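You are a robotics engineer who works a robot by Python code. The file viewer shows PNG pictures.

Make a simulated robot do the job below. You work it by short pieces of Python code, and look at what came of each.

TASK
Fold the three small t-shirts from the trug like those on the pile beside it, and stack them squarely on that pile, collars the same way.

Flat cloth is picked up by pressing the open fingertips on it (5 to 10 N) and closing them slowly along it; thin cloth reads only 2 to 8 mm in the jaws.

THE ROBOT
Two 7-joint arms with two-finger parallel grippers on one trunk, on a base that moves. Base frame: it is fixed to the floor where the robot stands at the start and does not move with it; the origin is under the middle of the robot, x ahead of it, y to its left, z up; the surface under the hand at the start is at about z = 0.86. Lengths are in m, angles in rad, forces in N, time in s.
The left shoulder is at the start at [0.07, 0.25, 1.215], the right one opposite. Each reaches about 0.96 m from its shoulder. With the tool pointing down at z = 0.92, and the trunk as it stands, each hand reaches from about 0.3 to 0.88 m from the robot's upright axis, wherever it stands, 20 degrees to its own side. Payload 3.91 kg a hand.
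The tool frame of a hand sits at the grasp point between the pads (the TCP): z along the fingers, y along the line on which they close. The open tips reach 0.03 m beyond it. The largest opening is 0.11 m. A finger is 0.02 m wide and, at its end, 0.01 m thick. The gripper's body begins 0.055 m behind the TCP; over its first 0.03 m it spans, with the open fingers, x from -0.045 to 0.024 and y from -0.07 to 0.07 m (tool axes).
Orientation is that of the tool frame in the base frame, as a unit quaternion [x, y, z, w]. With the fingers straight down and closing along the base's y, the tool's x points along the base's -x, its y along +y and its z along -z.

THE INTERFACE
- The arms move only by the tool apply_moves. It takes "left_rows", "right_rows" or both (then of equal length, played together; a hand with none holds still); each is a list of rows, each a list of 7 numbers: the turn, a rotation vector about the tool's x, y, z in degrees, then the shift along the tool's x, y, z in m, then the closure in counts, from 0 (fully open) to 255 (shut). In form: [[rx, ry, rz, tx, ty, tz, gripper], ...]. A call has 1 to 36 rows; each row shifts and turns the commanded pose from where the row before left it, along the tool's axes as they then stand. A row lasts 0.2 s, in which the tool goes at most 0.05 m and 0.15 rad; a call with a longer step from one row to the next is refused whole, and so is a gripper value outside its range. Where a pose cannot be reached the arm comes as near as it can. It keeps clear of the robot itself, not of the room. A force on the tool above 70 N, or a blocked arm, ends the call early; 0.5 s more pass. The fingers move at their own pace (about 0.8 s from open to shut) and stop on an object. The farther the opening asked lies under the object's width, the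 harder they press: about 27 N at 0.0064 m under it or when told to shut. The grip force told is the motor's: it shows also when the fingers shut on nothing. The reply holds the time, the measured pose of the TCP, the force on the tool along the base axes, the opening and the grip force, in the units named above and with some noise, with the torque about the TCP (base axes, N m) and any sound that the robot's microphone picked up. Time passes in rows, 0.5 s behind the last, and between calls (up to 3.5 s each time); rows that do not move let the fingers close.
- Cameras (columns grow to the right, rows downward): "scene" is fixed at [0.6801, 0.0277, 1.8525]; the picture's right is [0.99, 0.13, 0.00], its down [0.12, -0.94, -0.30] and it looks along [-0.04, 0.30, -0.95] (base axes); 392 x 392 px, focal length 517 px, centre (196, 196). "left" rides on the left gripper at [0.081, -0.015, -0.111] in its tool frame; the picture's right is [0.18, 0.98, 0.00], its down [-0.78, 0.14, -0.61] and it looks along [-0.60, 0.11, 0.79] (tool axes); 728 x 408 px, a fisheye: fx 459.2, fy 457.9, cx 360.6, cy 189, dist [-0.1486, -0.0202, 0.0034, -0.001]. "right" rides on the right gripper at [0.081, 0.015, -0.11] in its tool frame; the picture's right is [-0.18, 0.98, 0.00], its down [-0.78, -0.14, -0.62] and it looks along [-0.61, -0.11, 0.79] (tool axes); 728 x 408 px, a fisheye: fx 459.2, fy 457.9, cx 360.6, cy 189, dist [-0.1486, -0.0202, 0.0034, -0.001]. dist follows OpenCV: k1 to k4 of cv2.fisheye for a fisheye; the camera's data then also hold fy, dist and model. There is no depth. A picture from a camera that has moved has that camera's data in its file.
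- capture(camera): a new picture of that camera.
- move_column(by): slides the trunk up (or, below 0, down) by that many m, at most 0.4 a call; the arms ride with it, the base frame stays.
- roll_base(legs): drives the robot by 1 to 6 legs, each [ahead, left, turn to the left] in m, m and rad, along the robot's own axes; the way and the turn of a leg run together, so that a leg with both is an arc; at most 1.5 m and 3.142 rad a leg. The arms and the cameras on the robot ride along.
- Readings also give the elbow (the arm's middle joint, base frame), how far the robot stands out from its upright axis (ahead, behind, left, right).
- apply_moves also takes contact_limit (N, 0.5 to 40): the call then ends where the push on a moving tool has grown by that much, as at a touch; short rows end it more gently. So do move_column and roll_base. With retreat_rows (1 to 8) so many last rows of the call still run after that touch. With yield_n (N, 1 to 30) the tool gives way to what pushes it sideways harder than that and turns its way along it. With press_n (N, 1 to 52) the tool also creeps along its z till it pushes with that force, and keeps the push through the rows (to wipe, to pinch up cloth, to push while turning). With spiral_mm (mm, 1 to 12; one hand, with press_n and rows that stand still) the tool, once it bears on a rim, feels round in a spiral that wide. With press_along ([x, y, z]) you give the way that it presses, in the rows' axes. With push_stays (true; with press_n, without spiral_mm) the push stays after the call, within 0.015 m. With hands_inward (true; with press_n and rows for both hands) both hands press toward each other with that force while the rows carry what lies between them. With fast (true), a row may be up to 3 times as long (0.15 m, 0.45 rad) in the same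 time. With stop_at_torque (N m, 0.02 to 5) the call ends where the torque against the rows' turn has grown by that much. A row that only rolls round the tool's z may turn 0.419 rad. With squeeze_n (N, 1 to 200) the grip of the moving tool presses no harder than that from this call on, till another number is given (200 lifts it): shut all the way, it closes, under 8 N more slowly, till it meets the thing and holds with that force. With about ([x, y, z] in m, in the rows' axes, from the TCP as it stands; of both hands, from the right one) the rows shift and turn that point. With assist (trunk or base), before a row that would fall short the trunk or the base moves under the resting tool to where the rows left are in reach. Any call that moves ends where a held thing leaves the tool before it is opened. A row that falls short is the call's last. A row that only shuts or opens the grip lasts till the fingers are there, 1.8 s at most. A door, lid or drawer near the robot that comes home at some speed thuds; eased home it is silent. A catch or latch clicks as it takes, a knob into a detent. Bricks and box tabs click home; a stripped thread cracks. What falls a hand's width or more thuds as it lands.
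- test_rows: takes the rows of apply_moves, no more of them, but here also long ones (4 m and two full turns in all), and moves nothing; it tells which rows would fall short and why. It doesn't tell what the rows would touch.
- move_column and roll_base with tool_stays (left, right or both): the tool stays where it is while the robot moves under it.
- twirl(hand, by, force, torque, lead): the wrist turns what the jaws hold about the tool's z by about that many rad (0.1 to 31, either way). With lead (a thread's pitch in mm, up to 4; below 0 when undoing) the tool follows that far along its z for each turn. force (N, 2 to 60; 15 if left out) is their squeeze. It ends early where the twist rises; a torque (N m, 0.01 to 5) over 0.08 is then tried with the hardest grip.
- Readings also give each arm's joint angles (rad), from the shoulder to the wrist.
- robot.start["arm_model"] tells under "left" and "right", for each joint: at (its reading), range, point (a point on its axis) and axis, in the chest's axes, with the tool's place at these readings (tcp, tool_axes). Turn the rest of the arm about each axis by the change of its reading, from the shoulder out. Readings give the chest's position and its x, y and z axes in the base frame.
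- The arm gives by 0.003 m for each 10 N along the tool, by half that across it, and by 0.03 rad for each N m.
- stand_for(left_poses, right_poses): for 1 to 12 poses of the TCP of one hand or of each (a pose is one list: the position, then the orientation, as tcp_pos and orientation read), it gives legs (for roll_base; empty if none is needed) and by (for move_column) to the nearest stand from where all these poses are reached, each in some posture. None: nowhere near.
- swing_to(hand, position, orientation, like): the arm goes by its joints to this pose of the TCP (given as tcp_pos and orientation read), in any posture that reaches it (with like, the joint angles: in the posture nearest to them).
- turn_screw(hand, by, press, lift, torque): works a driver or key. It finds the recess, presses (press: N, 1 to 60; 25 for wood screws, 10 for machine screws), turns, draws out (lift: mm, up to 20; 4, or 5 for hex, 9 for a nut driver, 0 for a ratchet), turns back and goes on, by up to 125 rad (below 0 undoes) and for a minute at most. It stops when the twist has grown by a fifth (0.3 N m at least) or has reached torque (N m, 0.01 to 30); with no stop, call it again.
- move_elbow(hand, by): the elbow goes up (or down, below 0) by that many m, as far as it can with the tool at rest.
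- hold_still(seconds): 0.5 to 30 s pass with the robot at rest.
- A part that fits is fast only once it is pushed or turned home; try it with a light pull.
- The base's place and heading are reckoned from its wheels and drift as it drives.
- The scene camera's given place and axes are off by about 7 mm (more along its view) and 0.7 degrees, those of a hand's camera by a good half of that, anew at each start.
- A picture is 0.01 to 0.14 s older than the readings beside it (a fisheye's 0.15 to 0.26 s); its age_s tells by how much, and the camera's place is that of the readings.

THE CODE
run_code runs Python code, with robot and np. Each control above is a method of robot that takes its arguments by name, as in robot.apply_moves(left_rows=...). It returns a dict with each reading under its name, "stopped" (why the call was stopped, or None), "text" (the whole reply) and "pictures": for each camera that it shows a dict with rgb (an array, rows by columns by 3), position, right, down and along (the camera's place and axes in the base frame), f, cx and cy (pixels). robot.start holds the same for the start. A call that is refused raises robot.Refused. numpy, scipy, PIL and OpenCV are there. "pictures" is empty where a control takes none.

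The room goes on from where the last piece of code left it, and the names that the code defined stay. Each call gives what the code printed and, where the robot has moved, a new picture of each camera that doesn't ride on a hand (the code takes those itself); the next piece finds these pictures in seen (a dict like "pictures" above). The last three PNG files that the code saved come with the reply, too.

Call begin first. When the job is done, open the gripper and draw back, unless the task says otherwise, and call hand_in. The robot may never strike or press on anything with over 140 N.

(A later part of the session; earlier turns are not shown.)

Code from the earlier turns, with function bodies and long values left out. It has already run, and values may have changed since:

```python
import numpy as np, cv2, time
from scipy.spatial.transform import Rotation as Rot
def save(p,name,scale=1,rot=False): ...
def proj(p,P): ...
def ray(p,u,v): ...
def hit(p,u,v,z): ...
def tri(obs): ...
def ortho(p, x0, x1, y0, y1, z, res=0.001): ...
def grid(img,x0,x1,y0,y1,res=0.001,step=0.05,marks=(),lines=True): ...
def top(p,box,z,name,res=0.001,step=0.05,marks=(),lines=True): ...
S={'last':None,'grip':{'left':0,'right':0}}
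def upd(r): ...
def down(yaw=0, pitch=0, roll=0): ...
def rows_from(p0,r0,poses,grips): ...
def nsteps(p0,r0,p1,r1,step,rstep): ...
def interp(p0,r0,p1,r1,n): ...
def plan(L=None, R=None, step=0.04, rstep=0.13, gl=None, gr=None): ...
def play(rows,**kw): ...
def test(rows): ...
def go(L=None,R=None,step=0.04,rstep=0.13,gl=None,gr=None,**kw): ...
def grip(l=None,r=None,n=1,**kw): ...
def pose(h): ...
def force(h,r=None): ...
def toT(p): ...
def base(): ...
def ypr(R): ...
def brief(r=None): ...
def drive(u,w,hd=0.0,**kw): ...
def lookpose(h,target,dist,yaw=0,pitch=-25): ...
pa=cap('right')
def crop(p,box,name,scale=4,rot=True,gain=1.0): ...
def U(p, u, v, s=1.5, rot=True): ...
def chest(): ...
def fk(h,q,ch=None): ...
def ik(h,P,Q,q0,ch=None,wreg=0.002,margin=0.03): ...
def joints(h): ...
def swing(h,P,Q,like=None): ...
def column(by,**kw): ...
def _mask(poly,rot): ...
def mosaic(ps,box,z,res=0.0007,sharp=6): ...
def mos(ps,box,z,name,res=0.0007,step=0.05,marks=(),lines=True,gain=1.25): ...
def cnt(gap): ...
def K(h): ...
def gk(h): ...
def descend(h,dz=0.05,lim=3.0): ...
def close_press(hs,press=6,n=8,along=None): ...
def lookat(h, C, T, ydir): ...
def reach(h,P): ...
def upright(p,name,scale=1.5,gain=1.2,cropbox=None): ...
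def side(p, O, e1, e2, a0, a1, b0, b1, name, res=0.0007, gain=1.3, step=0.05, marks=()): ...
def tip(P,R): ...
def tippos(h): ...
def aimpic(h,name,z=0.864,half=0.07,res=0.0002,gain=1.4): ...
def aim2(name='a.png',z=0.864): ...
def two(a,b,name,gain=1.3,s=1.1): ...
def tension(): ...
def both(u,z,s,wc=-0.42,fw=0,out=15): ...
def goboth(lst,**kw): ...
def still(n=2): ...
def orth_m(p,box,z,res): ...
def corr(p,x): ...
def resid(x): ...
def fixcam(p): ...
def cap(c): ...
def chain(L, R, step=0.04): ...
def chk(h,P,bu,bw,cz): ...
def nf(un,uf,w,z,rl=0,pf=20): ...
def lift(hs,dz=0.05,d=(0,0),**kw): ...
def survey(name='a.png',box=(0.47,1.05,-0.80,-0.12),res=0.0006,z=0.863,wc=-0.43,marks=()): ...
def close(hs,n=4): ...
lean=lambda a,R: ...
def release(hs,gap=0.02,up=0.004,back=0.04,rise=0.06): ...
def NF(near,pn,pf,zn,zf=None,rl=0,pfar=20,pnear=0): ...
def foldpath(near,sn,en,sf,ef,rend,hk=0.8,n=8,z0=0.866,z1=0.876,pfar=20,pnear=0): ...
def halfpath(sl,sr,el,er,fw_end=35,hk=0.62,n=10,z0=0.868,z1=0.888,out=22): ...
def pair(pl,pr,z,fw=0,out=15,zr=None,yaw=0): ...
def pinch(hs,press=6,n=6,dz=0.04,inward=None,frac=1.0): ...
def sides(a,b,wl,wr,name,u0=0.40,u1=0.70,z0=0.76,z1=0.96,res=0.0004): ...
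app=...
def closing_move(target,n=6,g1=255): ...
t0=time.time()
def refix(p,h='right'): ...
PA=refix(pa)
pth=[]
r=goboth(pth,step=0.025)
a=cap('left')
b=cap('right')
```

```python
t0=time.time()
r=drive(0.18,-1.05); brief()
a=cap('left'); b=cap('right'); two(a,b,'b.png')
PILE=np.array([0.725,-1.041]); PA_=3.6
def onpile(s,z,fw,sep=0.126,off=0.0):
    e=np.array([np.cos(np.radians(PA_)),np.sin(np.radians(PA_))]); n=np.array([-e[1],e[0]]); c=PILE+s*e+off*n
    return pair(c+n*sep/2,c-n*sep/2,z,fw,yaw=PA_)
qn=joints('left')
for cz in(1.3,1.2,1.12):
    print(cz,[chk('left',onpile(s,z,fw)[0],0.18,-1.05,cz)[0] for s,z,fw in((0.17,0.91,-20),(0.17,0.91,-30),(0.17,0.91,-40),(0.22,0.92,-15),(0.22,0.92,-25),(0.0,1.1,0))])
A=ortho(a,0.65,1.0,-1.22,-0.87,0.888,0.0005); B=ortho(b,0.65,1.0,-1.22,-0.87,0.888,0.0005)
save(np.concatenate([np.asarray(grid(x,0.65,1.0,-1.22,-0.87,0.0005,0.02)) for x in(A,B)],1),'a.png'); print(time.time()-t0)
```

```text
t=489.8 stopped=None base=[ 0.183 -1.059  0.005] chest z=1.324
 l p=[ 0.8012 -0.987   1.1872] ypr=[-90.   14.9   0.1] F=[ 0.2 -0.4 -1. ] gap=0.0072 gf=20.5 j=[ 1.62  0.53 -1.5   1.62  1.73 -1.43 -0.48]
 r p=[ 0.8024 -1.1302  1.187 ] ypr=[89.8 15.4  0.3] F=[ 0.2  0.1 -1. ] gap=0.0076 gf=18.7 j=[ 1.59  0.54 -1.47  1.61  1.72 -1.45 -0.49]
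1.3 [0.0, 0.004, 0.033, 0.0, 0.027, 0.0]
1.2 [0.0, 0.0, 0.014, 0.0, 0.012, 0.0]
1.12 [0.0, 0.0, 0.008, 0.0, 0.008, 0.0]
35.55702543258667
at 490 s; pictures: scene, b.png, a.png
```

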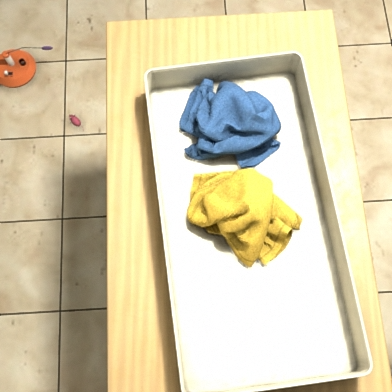

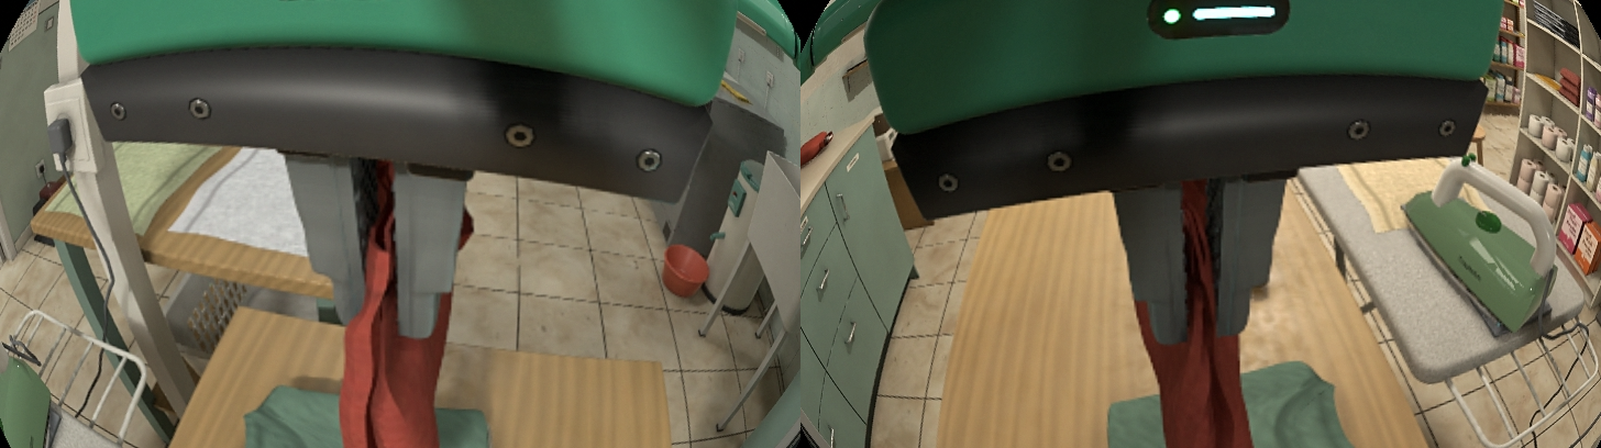

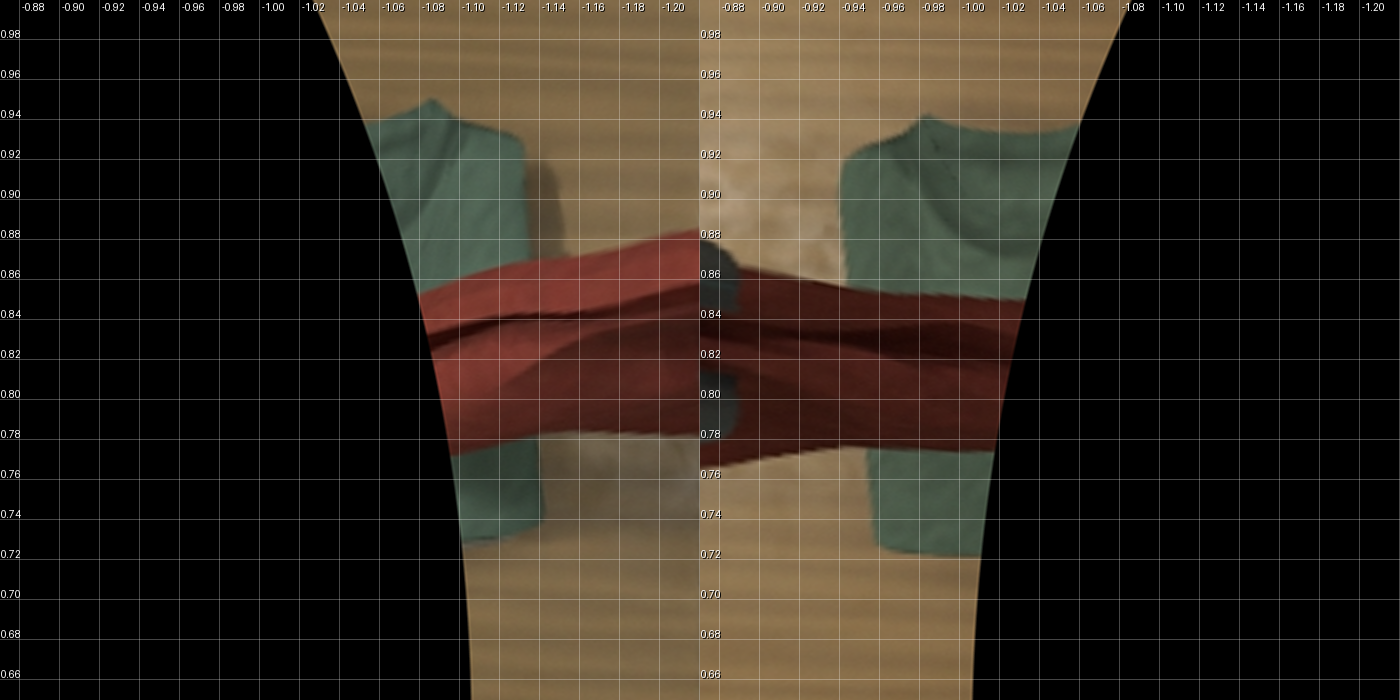

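```python
t0=time.time()
PILE=np.array([0.723,-1.049]); ZP=0.895
r=goboth([onpile(-0.015,1.21,0)],step=0.03)
r=column(-0.125); brief()
def laypath(L=0.168,zp=ZP,s0=-0.015,fwe=-28,send=None,n=8):
    send=L-0.005 if send is None else send
    o=[onpile(s0,zp+L+0.015,0),onpile(s0,zp+L-0.004,0)]
    for k in range(1,n+1):
        th=np.pi/2*k/n; sh=1-0.11*np.sin(2*th)
        s=s0+(send-s0)*np.sin(th)*sh; z=zp+0.019+(L-0.023)*np.cos(th)*sh
        o.append(onpile(s,z,fwe*min(1,1.3*k/n)))
    return o
pth=laypath()
r=goboth(pth,step=0.015); brief()
a=cap('left'); b=cap('right'); two(a,b,'b.png'); print(time.time()-t0)
```

```text
t=493.9 stopped=None base=[ 0.183 -1.059  0.005] chest z=1.199
 l p=[ 0.7006 -0.981   1.116 ] ypr=[-86.2  14.7  -0.1] F=[ 0.4  0.3 -0.7] gap=0.0072 gf=21.2 j=[ 1.7   0.64 -1.46  1.93  1.79 -1.46 -0.2 ]
 r p=[ 0.712  -1.1209  1.1151] ypr=[94. 15. -0.] F=[-0.8  0.2 -0.5] gap=0.0076 gf=18.4 j=[ 1.67  0.59 -1.42  1.87  1.79 -1.49 -0.34]
t=499.7 stopped=None base=[ 0.183 -1.059  0.005] chest z=1.206
 l p=[ 0.8959 -0.9672  0.9418] ypr=[-79.5  13.5 -29. ] F=[-0.6  0.   7. ] gap=0.0077 gf=22.0 j=[ 1.41  0.18 -1.48  0.68  1.91 -1.74 -0.93]
 r p=[ 0.906  -1.109   0.9415] ypr=[86.2 13.2 28.9] F=[-0.8 -0.1  5.9] gap=0.0084 gf=19.6 j=[ 1.42 -0.01 -1.49  0.41  1.86 -1.82 -1.11]
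91.15090703964233
at 500 s; pictures: scene, b.png
```

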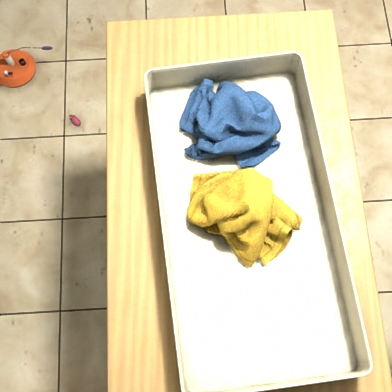

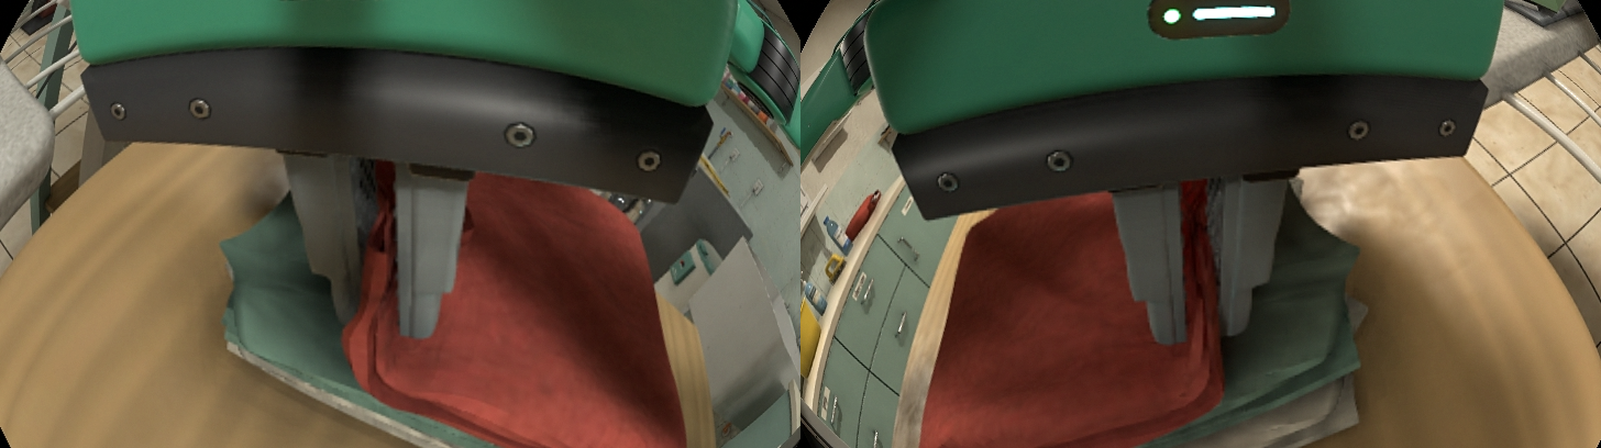

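```python
t0=time.time()
r=goboth([onpile(0.165,0.924,-28)],step=0.01); brief()
r=grip(l=cnt(0.024),r=cnt(0.024)); brief()
r=goboth([onpile(0.195,0.930,-20),onpile(0.235,0.936,-8),onpile(0.24,0.99,0)],step=0.012); brief()
a=cap('left'); b=cap('right'); two(a,b,'b.png')
def pilelook(z,name='a.png',both=True):
    r=go(L=(np.array([0.72,-0.80,1.2]),down(-20,0)),R=(np.array([0.78,-1.13,1.15]),down(30,0)),gl=0,gr=0,step=0.048,rstep=0.145)
    P=lookpose('right',[0.835,-1.04,z],0.50,0,-20); r=go(R=P,L=(np.array([0.65,-0.72,1.25]),down(0,0))); still(1)
    p=cap('right'); S['pl']=p
    mos([p],(0.67,0.99,-1.22,-0.86),z,name,0.00035,step=0.02,lines=False); return p
p=pilelook(0.915); print(time.time()-t0)
```

```text
t=500.9 stopped=None base=[ 0.183 -1.059  0.005] chest z=1.197
 l p=[ 0.8983 -0.9679  0.9464] ypr=[-79.   13.5 -28.6] F=[-1.1  0.   0.8] gap=0.0074 gf=21.0 j=[ 1.42  0.2  -1.48  0.71  1.92 -1.74 -0.91]
 r p=[ 0.9051 -1.1096  0.9473] ypr=[86.3 13.  28.8] F=[-0.6  0.7  0.5] gap=0.0078 gf=18.7 j=[ 1.44  0.02 -1.48  0.47  1.86 -1.82 -1.07]
t=502.2 stopped=None base=[ 0.183 -1.059  0.005] chest z=1.197
 l p=[ 0.8988 -0.9674  0.9462] ypr=[-79.1  13.6 -28.7] F=[-0.8 -0.8 -0.6] gap=0.0244 gf=0.1 j=[ 1.42  0.19 -1.48  0.7   1.92 -1.74 -0.91]
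 r p=[ 0.9044 -1.1081  0.9482] ypr=[86.2 13.  28.8] F=[ 0.3 -0.3  0.7] gap=0.0241 gf=0.0 j=[ 1.44  0.02 -1.48  0.48  1.87 -1.82 -1.07]
t=505.8 stopped=None base=[ 0.183 -1.059  0.005] chest z=1.202
 l p=[ 0.9573 -0.9644  1.0199] ypr=[-86.4  14.6  -0.1] F=[-0.   0.3 -0.7] gap=0.0244 gf=0.0 j=[ 1.55  0.29 -1.5   0.93  1.71 -1.44 -0.88]
 r p=[ 0.9676 -1.1057  1.0196] ypr=[94.  15.  -0.3] F=[ 0.5 -0.6 -0.4] gap=0.0241 gf=0.1 j=[ 1.53  0.16 -1.45  0.78  1.68 -1.48 -1.03]
54.21839189529419
at 511 s; pictures: scene, b.png, a.png
```

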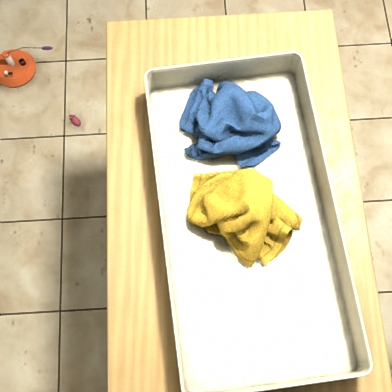

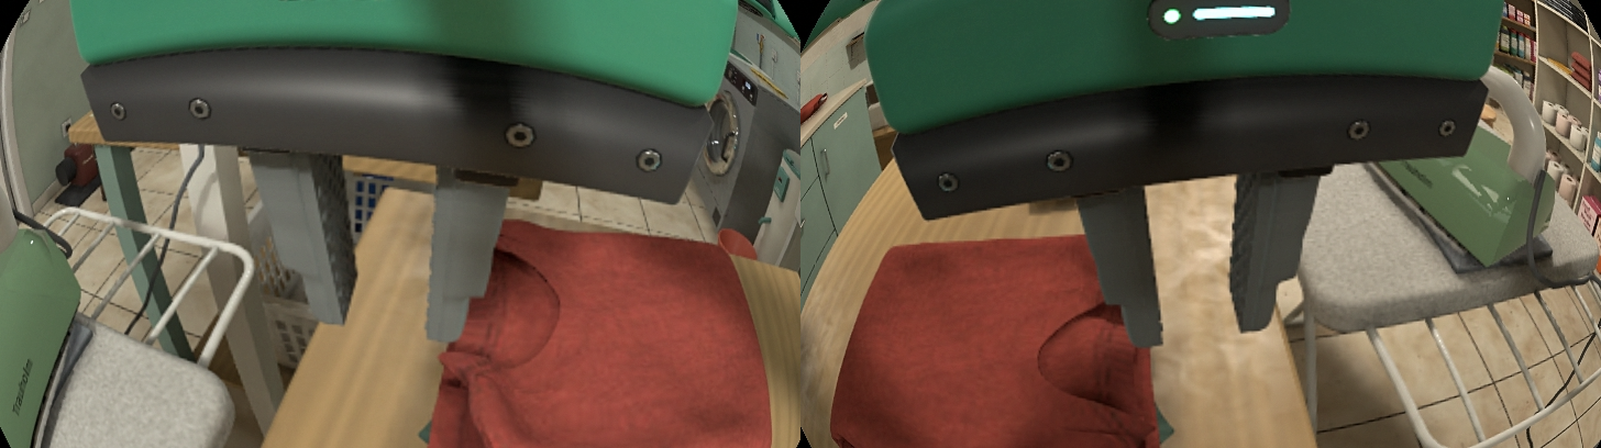

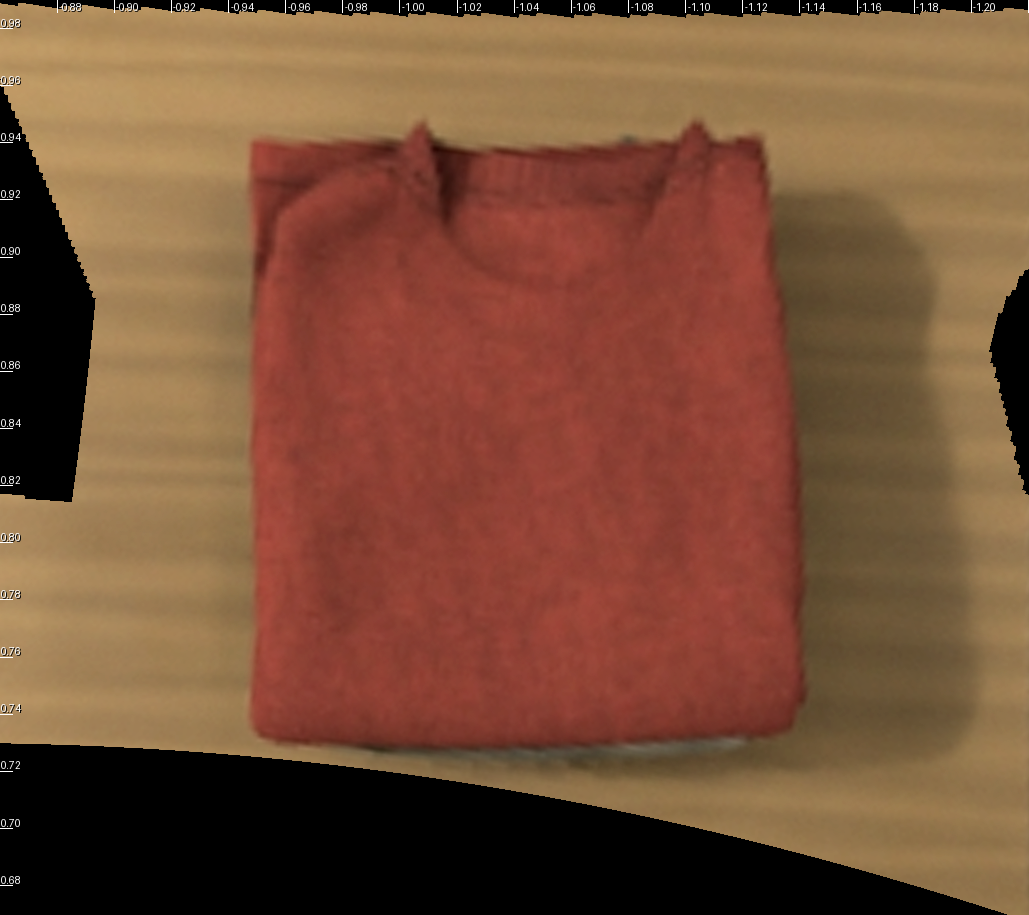

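```python
t0=time.time()
def pilesides(zm=0.90,d=0.33):
    PL_=lookpose('left',[0.83,-0.955,zm],d,-90,40); PR_=lookpose('right',[0.735,-1.05,zm],d,0,40)
    Wl=[(np.array([0.75,-0.70,1.15]),down(-50,15)),PL_]; Wr=[(np.array([0.62,-1.1,1.18]),down(0,15)),PR_]
    t=test(plan(L=Wl,R=Wr)); print(t,PL_[0],PR_[0])
    if 'every' not in t: return None,None
    go(L=Wl,R=Wr,step=0.048,rstep=0.145); still(1); a=cap('left'); b=cap('right')
    A=side(a,[0,-0.948,0],[-1,0,0],[0,0,1],-0.98,-0.68,0.84,1.03,None,0.0004,step=0.02,gain=1.5)
    B=side(b,[0.727,0,0],[0,-1,0],[0,0,1],0.90,1.20,0.84,1.03,None,0.0004,step=0.02,gain=1.5)
    save(np.concatenate([np.asarray(A),np.asarray(B)],1),'b.png'); two(a,b,'c.png'); return a,b
a,b=pilesides(); print(time.time()-t0)
```

```text
every row is in reach [ 0.82523554 -0.78297762  0.99043312] [ 0.56233483 -1.04523554  0.99119917]
9.50708293914795
at 516 s; pictures: scene, b.png, c.png
```

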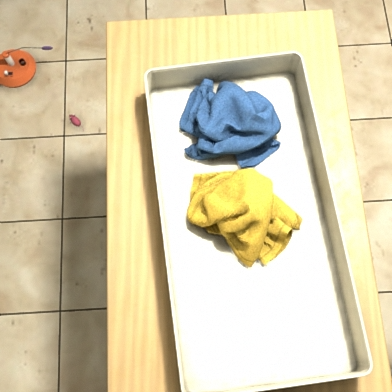

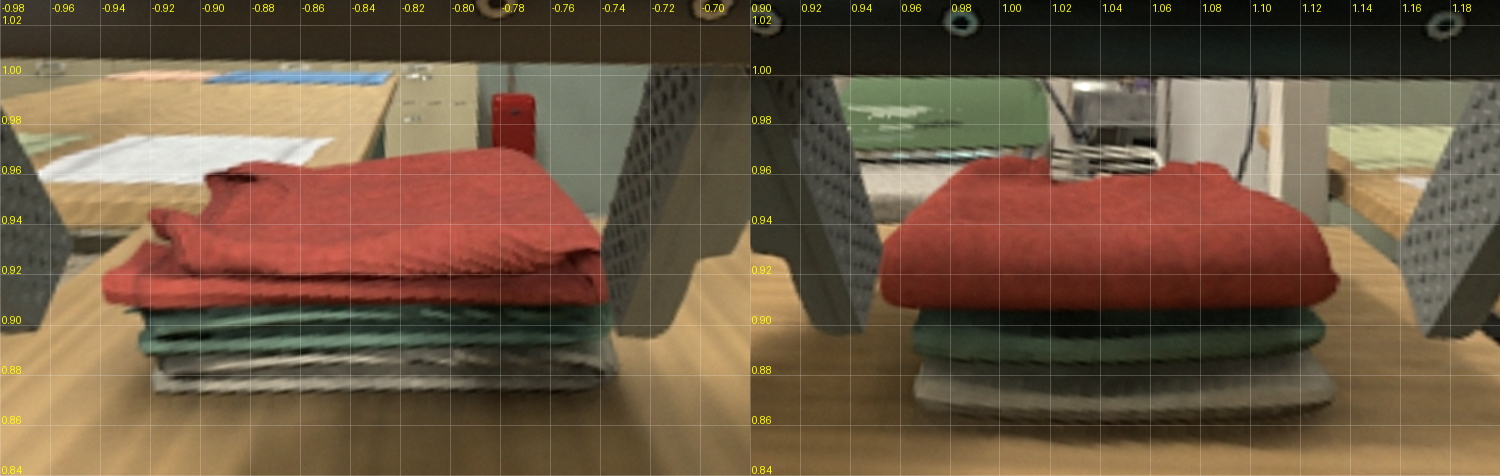

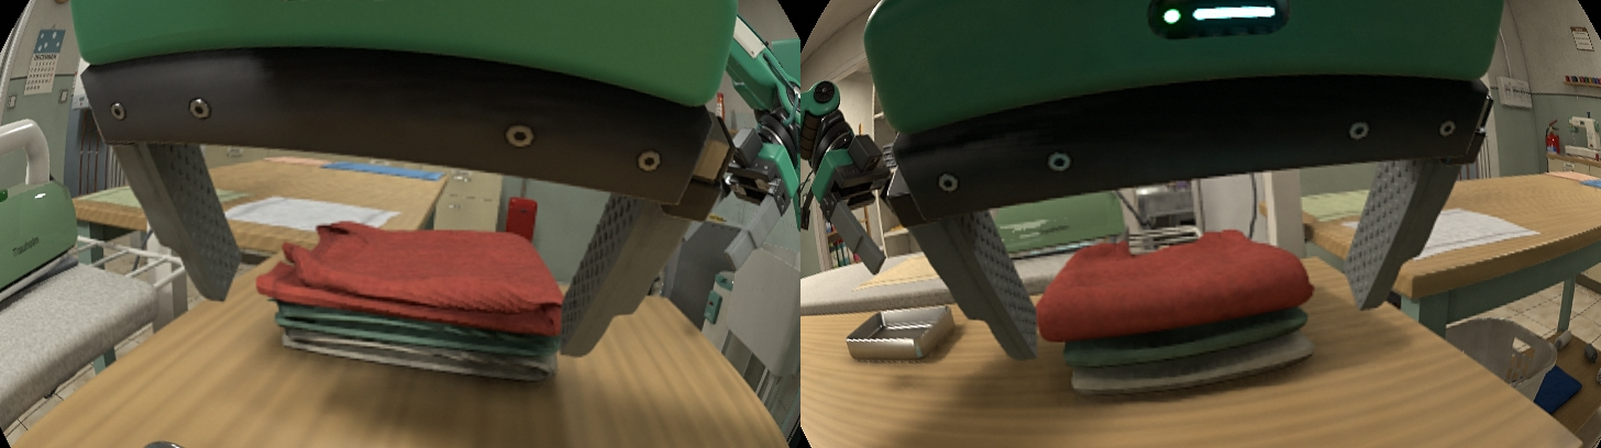

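```python
t0=time.time()
sc=cap('scene'); print(hit(sc,75,120,0.02),hit(sc,15,68,0.05),hit(sc,47,48,0.01))
r=go(L=[(np.array([0.75,-0.75,1.12]),down(-50,15)),(np.array([0.68,-0.80,1.2]),down(0,0))],R=[(np.array([0.62,-1.12,1.12]),down(0,20)),(np.array([0.66,-1.3,1.2]),down(0,0))],step=0.048,rstep=0.145)
r=column(0.11)
r=drive(0.15,-0.15); brief()
P=lookpose('left',[0.775,0.17,0.88],0.45,0,-15); print(P[0]); print(test(plan(L=P)))
r=go(L=P); still(1)
a=cap('left'); save(a,'b.png',1.5,True)
m=mos([a],(0.62,0.94,0.0,0.34),0.88,'a.png',0.00035,lines=False,gain=1.1); print(time.time()-t0)
```

```text
[0.24923079 0.82093589 0.02      ] [0.01406876 1.04635241 0.05      ] [0.12593582 1.15891794 0.01      ]
t=526.1 stopped=None base=[ 0.156 -0.143 -0.007] chest z=1.308
 l p=[0.6591 0.1106 1.3082] ypr=[-0.3  0.   0.2] F=[0.1 0.3 0.2] gap=0.1097 gf=0.1 j=[ 2.03  0.94 -1.61  1.95  1.94 -1.77  1.04]
 r p=[ 0.6379 -0.389   1.3099] ypr=[-0.4 -0.1  0.1] F=[-0.2  0.3  0. ] gap=0.1100 gf=0.1 j=[ 2.28  0.91 -1.9   2.    2.05 -1.62  1.04]
[0.72346482 0.15804847 1.1894973 ]
every row is in reach
12.441104412078857
at 528 s; pictures: scene, b.png, a.png
```

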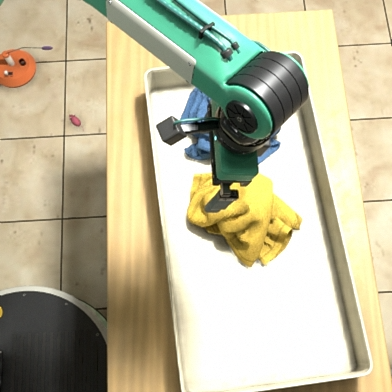

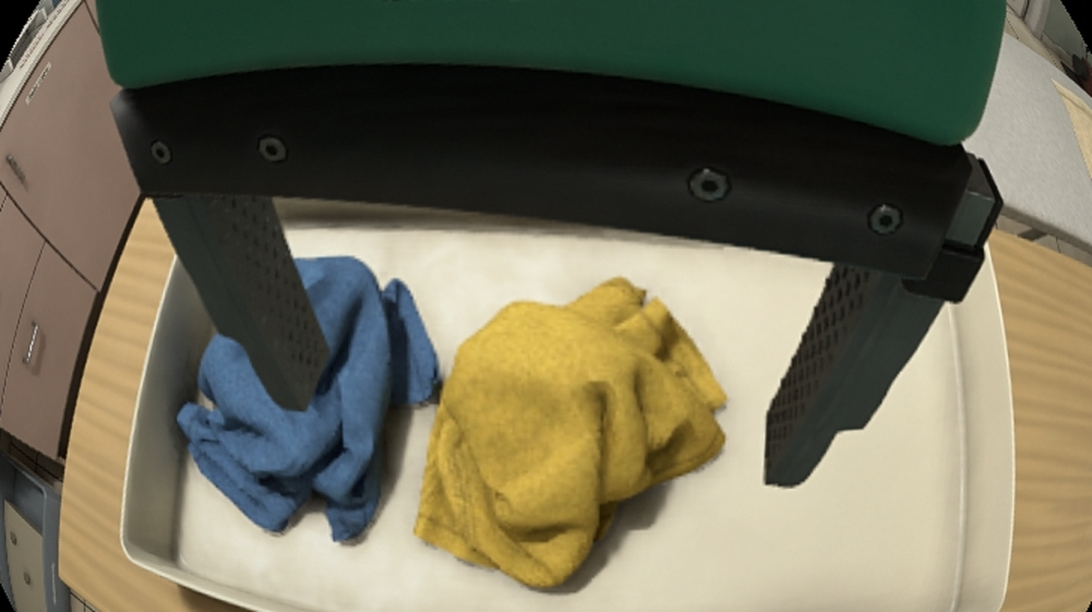

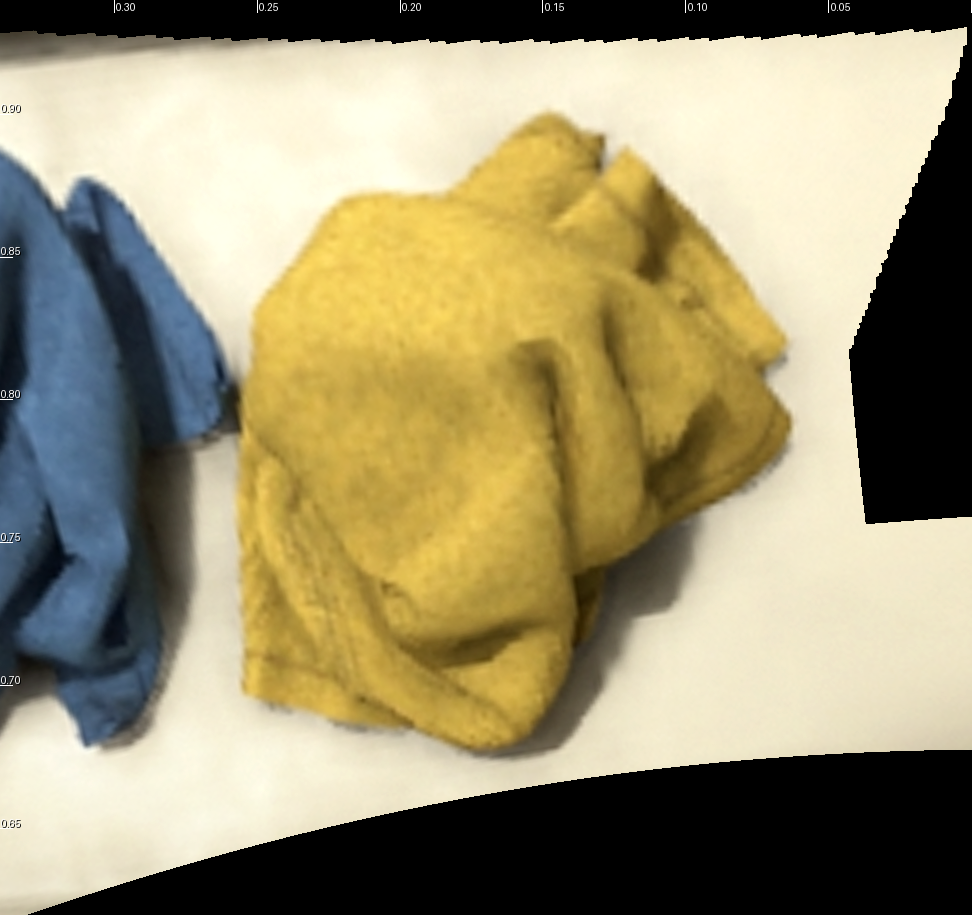

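```python
t0=time.time()
r=go(L=[tip([0.708,0.249,1.05],down(0,0)),tip([0.708,0.249,0.905],down(0,0))],gl=cnt(0.035)); still(1); brief()
p,im=aimpic('left','a.png',0.868,gain=1.1)
```

```text
t=530.8 stopped=None base=[ 0.156 -0.143 -0.007] chest z=1.311
 l p=[0.7093 0.251  0.9343] ypr=[-0.1 -0.  -0.2] F=[ 0.1 -0.  -0.2] gap=0.0346 gf=0.0 j=[ 1.44  1.08 -1.89  1.73  1.43 -1.15  0.69]
 r p=[ 0.6382 -0.3867  1.31  ] ypr=[-0.4  0.   0.1] F=[ 0.3 -0.2 -0.2] gap=0.1100 gf=0.0 j=[ 2.27  0.91 -1.9   2.01  2.05 -1.61  1.04]
at 531 s; pictures: scene, a.png
```

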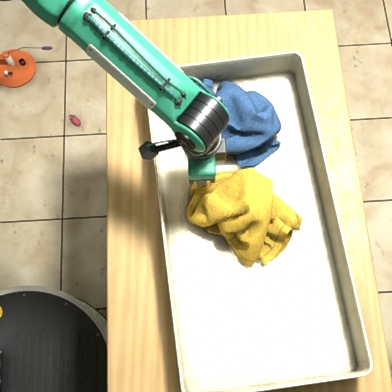

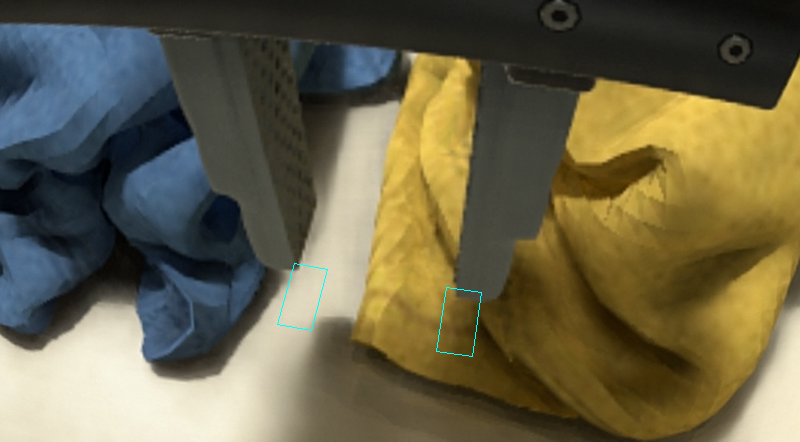

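```python
t0=time.time()
r=pinch(['left'],dz=0.05); brief()
r=lift(['left'],0.06,step=0.02); brief()
p,im=aimpic('left','a.png',0.868,gain=1.1)
if r['left_finger_gap']>0.0012:
    W=[(np.array([0.76,0.19,1.2]),down(0,10)),(np.array([0.74,0.12,1.52]),down(0,40))]
    print(test(plan(L=W))); r=go(L=W); brief()
print(time.time()-t0)
```

```text
touch [array([0.7096, 0.2489, 0.87  ])] True
t=536.6 stopped=None base=[ 0.156 -0.143 -0.007] chest z=1.312
 l p=[0.7086 0.249  0.9005] ypr=[ 0.1  0.3 -0.6] F=[ 0.4 -0.2  4.3] gap=0.0031 gf=27.2 j=[ 1.37  1.05 -1.89  1.68  1.4  -1.09  0.69]
 r p=[ 0.6381 -0.3873  1.31  ] ypr=[-0.4 -0.1  0.1] F=[-0.9  0.7  0.7] gap=0.1100 gf=0.2 j=[ 2.27  0.91 -1.9   2.01  2.05 -1.61  1.04]
t=538.1 stopped=None base=[ 0.156 -0.143 -0.007] chest z=1.311
 l p=[0.7103 0.2493 0.9579] ypr=[ 0.1  0.2 -0.5] F=[ 0.5 -0.5  0. ] gap=0.0029 gf=27.0 j=[ 1.45  1.1  -1.84  1.76  1.44 -1.21  0.69]
 r p=[ 0.6382 -0.3867  1.3101] ypr=[-0.4  0.   0.1] F=[ 0.9 -0.5  0.6] gap=0.1100 gf=0.1 j=[ 2.27  0.91 -1.9   2.01  2.05 -1.61  1.04]
every row is in reach
t=542.7 stopped=None base=[ 0.156 -0.143 -0.007] chest z=1.312
 l p=[0.7415 0.1161 1.5179] ypr=[-0.4 39.6  0.4] F=[ 0.9  1.1 -0.5] gap=0.0029 gf=27.1 j=[ 2.22  0.85 -1.44  1.75  1.56 -1.68  0.9 ]
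 r p=[ 0.6383 -0.3872  1.3099] ypr=[-0.4 -0.1  0.1] F=[-0.5 -0.  -0.7] gap=0.1100 gf=0.1 j=[ 2.27  0.91 -1.9   2.01  2.05 -1.61  1.04]
86.39284324645996
at 543 s; pictures: scene, a.png
```

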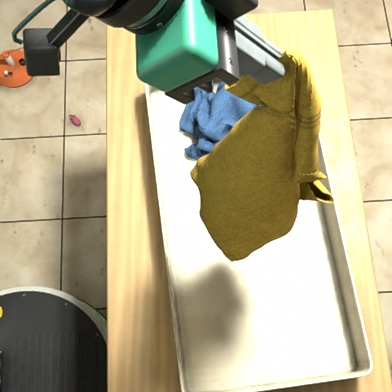

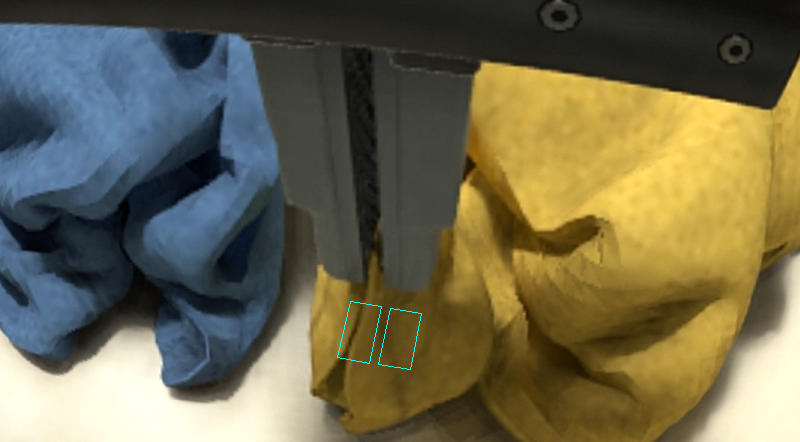

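```python
t0=time.time()
r=drive(0.16,-0.44)
P=lookat('right',[0.6,-0.92,1.25],[0.74,-0.36,1.22],[0,0,1])
Lw=(np.array([0.72,-0.36,1.52]),down(0,40))
t=test(plan(L=Lw,R=P)); print(t)
r=go(L=Lw,R=P); still(2); brief()
a=cap('right'); upright(a,'b.png')
side(a,[0,-0.36,0],[1,0,0],[0,0,1],0.5,1.0,0.86,1.56,'a.png'); print(time.time()-t0)
```

```text
every row is in reach
t=554.7 stopped=None base=[ 0.164 -0.439  0.007] chest z=1.310
 l p=[ 0.7205 -0.3605  1.5195] ypr=[-0.1 39.8  0.4] F=[ 0.1 -0.3  0.3] gap=0.0029 gf=27.0 j=[ 2.25  0.49 -1.44  1.72  1.57 -1.69  1.22]
 r p=[ 0.6501 -0.793   1.2325] ypr=[14.8 -0.1 89.4] F=[ 0.4 -1.2 -0.1] gap=0.1100 gf=0.1 j=[ 0.65  1.23 -0.6   1.68  2.87 -1.54  0.1 ]
54.04368185997009
at 555 s; pictures: scene, b.png, a.png
```

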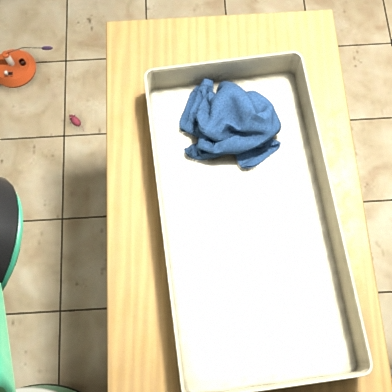

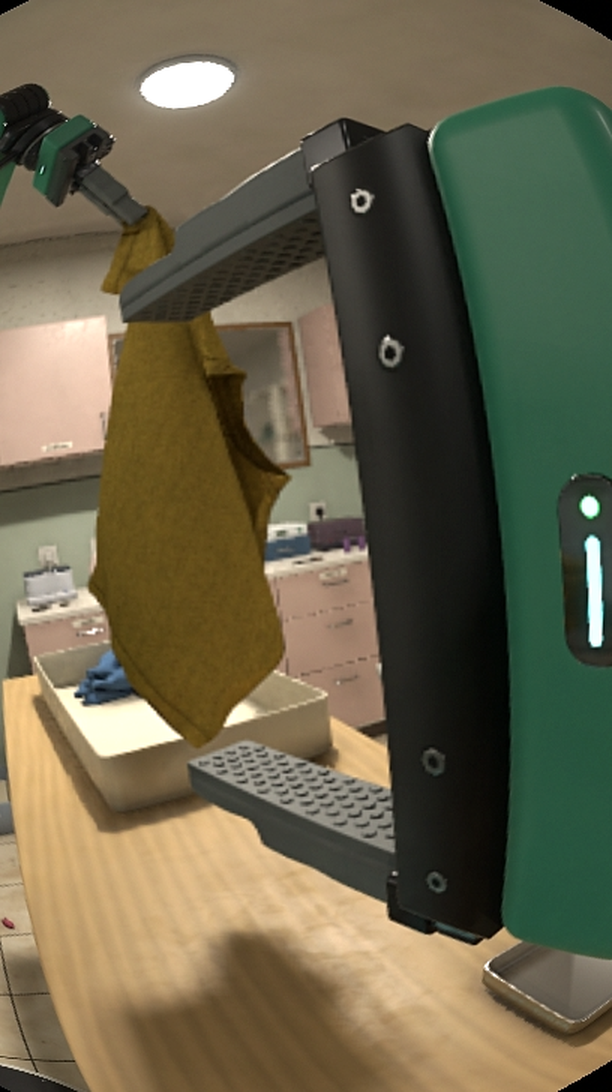

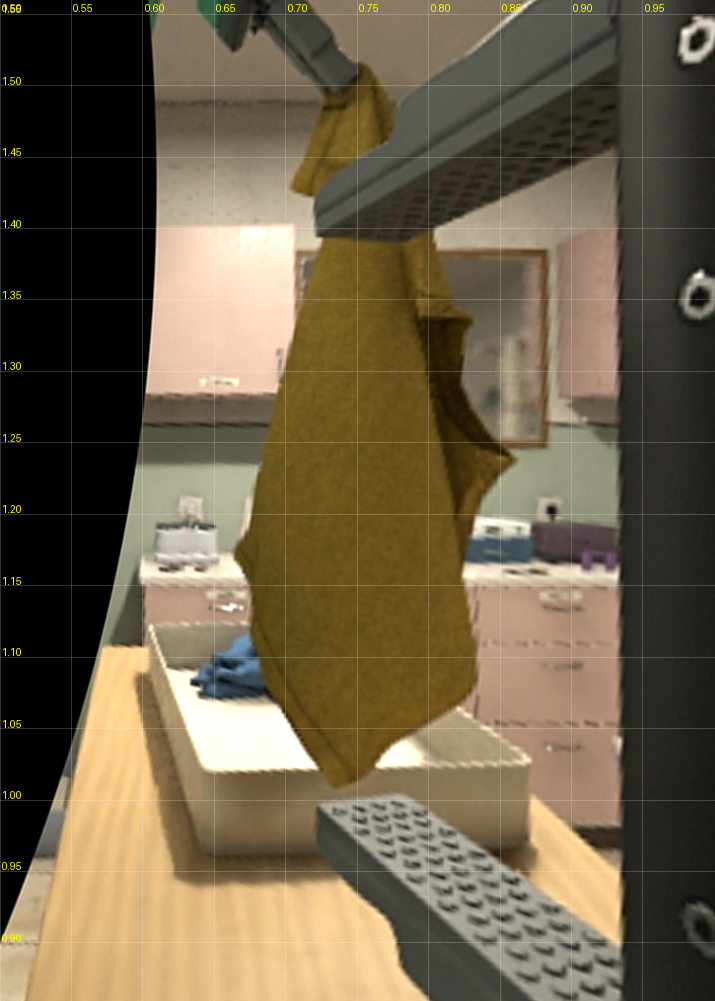

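```python
t0=time.time()
P=lookat('right',[0.74,-0.70,1.30],[0.82,-0.36,1.28],[0,0,1])
t=test(plan(R=P)); print(t)
r=go(R=P); still(1); brief()
a=cap('right'); upright(a,'a.png',2,1.7)
print(time.time()-t0)
```

```text
every row is in reach
t=557.9 stopped=None base=[ 0.164 -0.439  0.007] chest z=1.309
 l p=[ 0.7203 -0.3593  1.52  ] ypr=[-0.1 40.   0.5] F=[ 0.6  0.4 -0.5] gap=0.0029 gf=27.5 j=[ 2.26  0.49 -1.44  1.72  1.57 -1.7   1.23]
 r p=[ 0.7873 -0.573   1.2828] ypr=[15.7 -0.6 88.6] F=[ 0.3 -0.4  0.5] gap=0.1100 gf=0.0 j=[ 0.98  0.57 -0.61  1.45  2.39 -1.39  0.49]
18.337722539901733
at 558 s; pictures: scene, a.png
```

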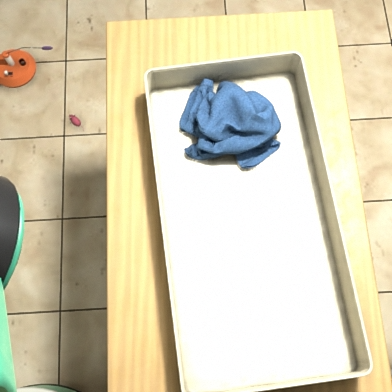

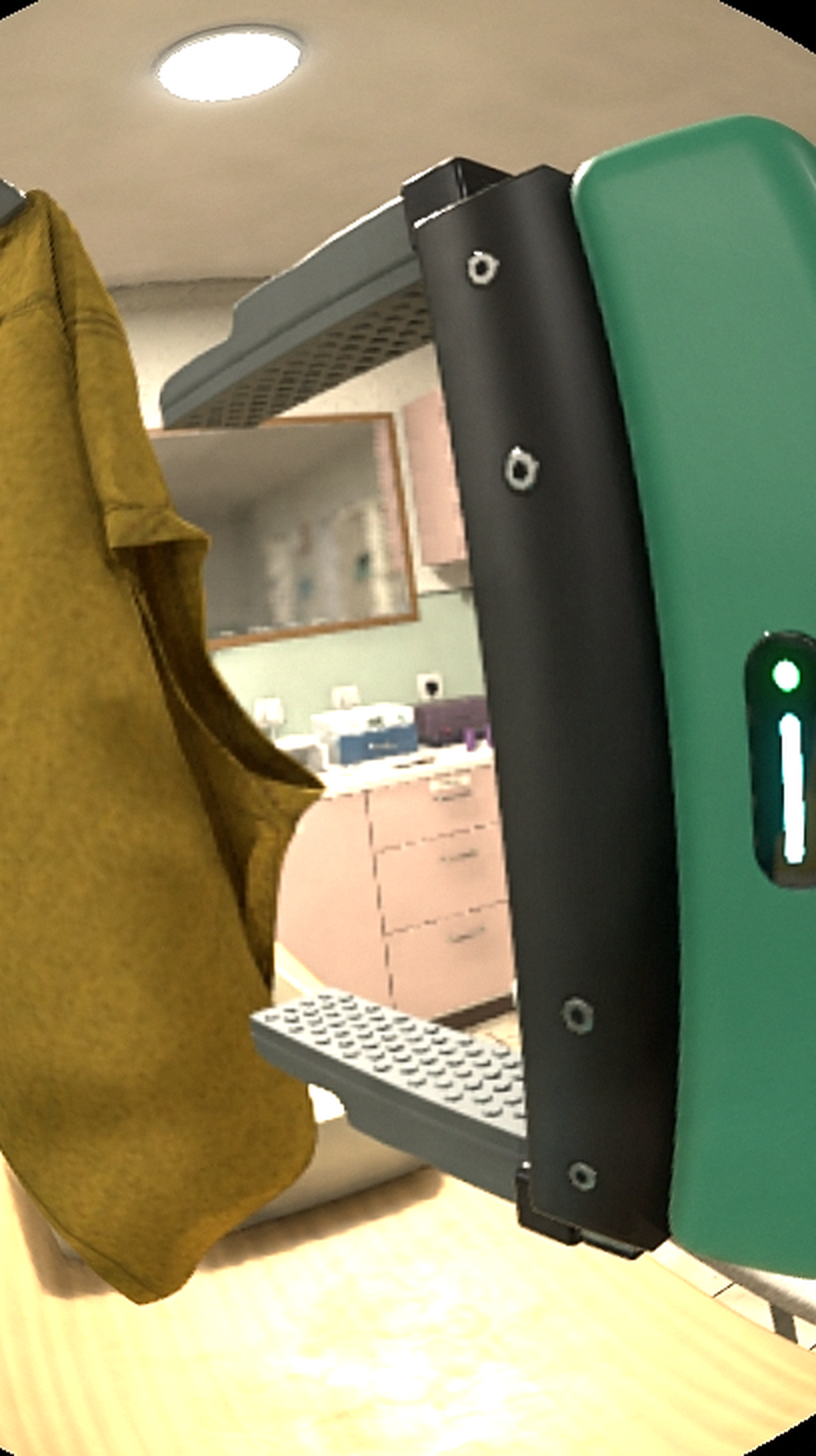

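```python
t0=time.time()
r=go(R=[(np.array([0.68,-0.8,1.25]),down(10,0,45)),(np.array([0.62,-0.92,1.25]),down(0,0))],step=0.048,rstep=0.145)
W=[(np.array([0.73,-0.42,1.47]),down(0,20)),(np.array([0.73,-0.46,1.46]),Rot.from_euler('y',-20,degrees=True)*down(-90,0)),(np.array([0.73,-0.57,1.44]),down(-175,-20))]
W2=[(np.array([0.73,-0.59,1.37]),down(-175,-20)),(np.array([0.73,-0.42,1.11]),down(-175,-10)),(np.array([0.72,-0.255,0.925]),down(-175,0))]
t=chain(W+W2,None); print(t)
if 'every' in t:
    r=go(L=W,rstep=0.12); still(3); brief()
    r=go(L=W2,step=0.03); brief()
    r=grip(l=cnt(0.04)); r=lift(['left'],0.14)
    r=go(L=(np.array([0.68,-0.28,1.2]),down(-80,0)),step=0.048,rstep=0.145)
    m=survey(wc=-0.43,z=0.868)
print(time.time()-t0)
```

```text
every row is in reach
t=569.2 stopped=None base=[ 0.164 -0.439  0.007] chest z=1.312
 l p=[ 0.7289 -0.5713  1.4402] ypr=[-174.7  -20.1    0.5] F=[-0.7  0.3 -0.1] gap=0.0029 gf=27.0 j=[ 2.08 -0.04 -1.4   1.24  1.66 -1.79 -1.75]
 r p=[ 0.6202 -0.9181  1.2482] ypr=[ 0.1 -0.3  0. ] F=[ 0.3 -0.5 -0.2] gap=0.1100 gf=0.0 j=[ 1.11  1.38 -0.68  1.96  1.66 -2.    0.58]
t=574.5 stopped=None base=[ 0.164 -0.439  0.007] chest z=1.312
 l p=[ 0.7206 -0.2514  0.9255] ypr=[-1.751e+02 -1.000e-01 -1.000e-01] F=[ 0.7 -0.8 -0.7] gap=0.0029 gf=27.8 j=[ 1.38  0.69 -1.84  1.75  1.34 -1.22 -1.94]
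 r p=[ 0.6202 -0.9184  1.2481] ypr=[ 0.1 -0.3  0. ] F=[ 0.9  0.  -0.2] gap=0.1100 gf=0.1 j=[ 1.1   1.38 -0.69  1.96  1.66 -2.    0.57]
116.81993770599365
at 586 s; pictures: scene, a.png
```

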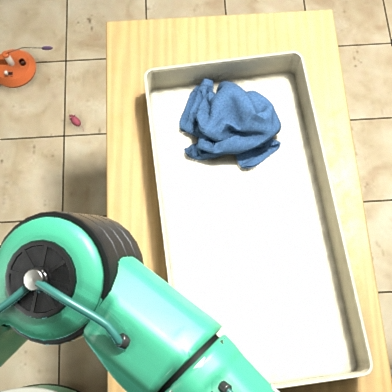

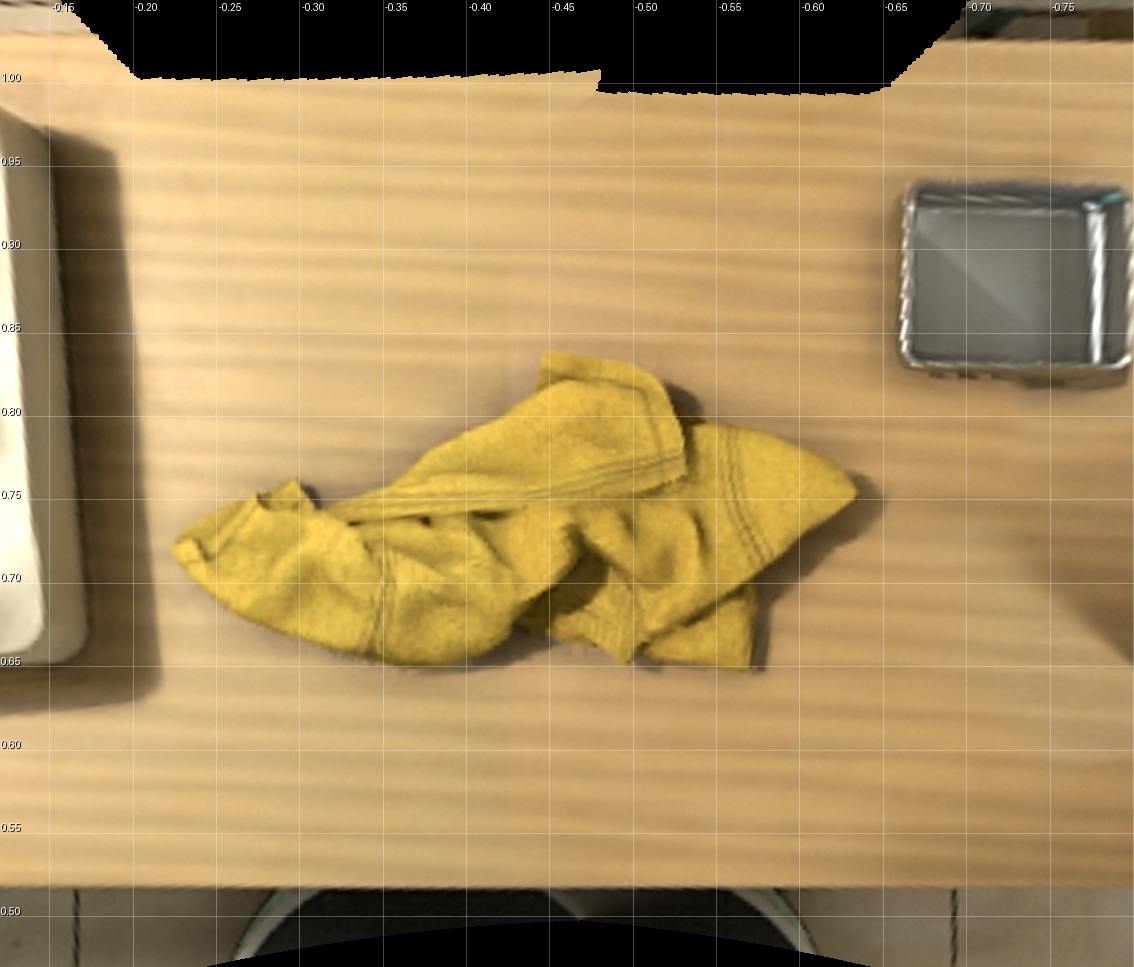

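```python
t0=time.time()
PLk=lookpose('left',[0.68,-0.35,0.87],0.27,0,10); PRk=lookpose('right',[0.70,-0.59,0.87],0.27,0,10)
print(test(plan(L=PLk,R=PRk)))
r=go(L=PLk,R=PRk); still(1); a=cap('left'); b=cap('right'); two(a,b,'b.png',1.2)
m=mos([a,b],(0.6,0.82,-0.66,-0.2),0.872,'a.png',0.00035,lines=False,gain=1.2); print(time.time()-t0)
```

```text
every row is in reach
11.876298427581787
at 590 s; pictures: scene, b.png, a.png
```

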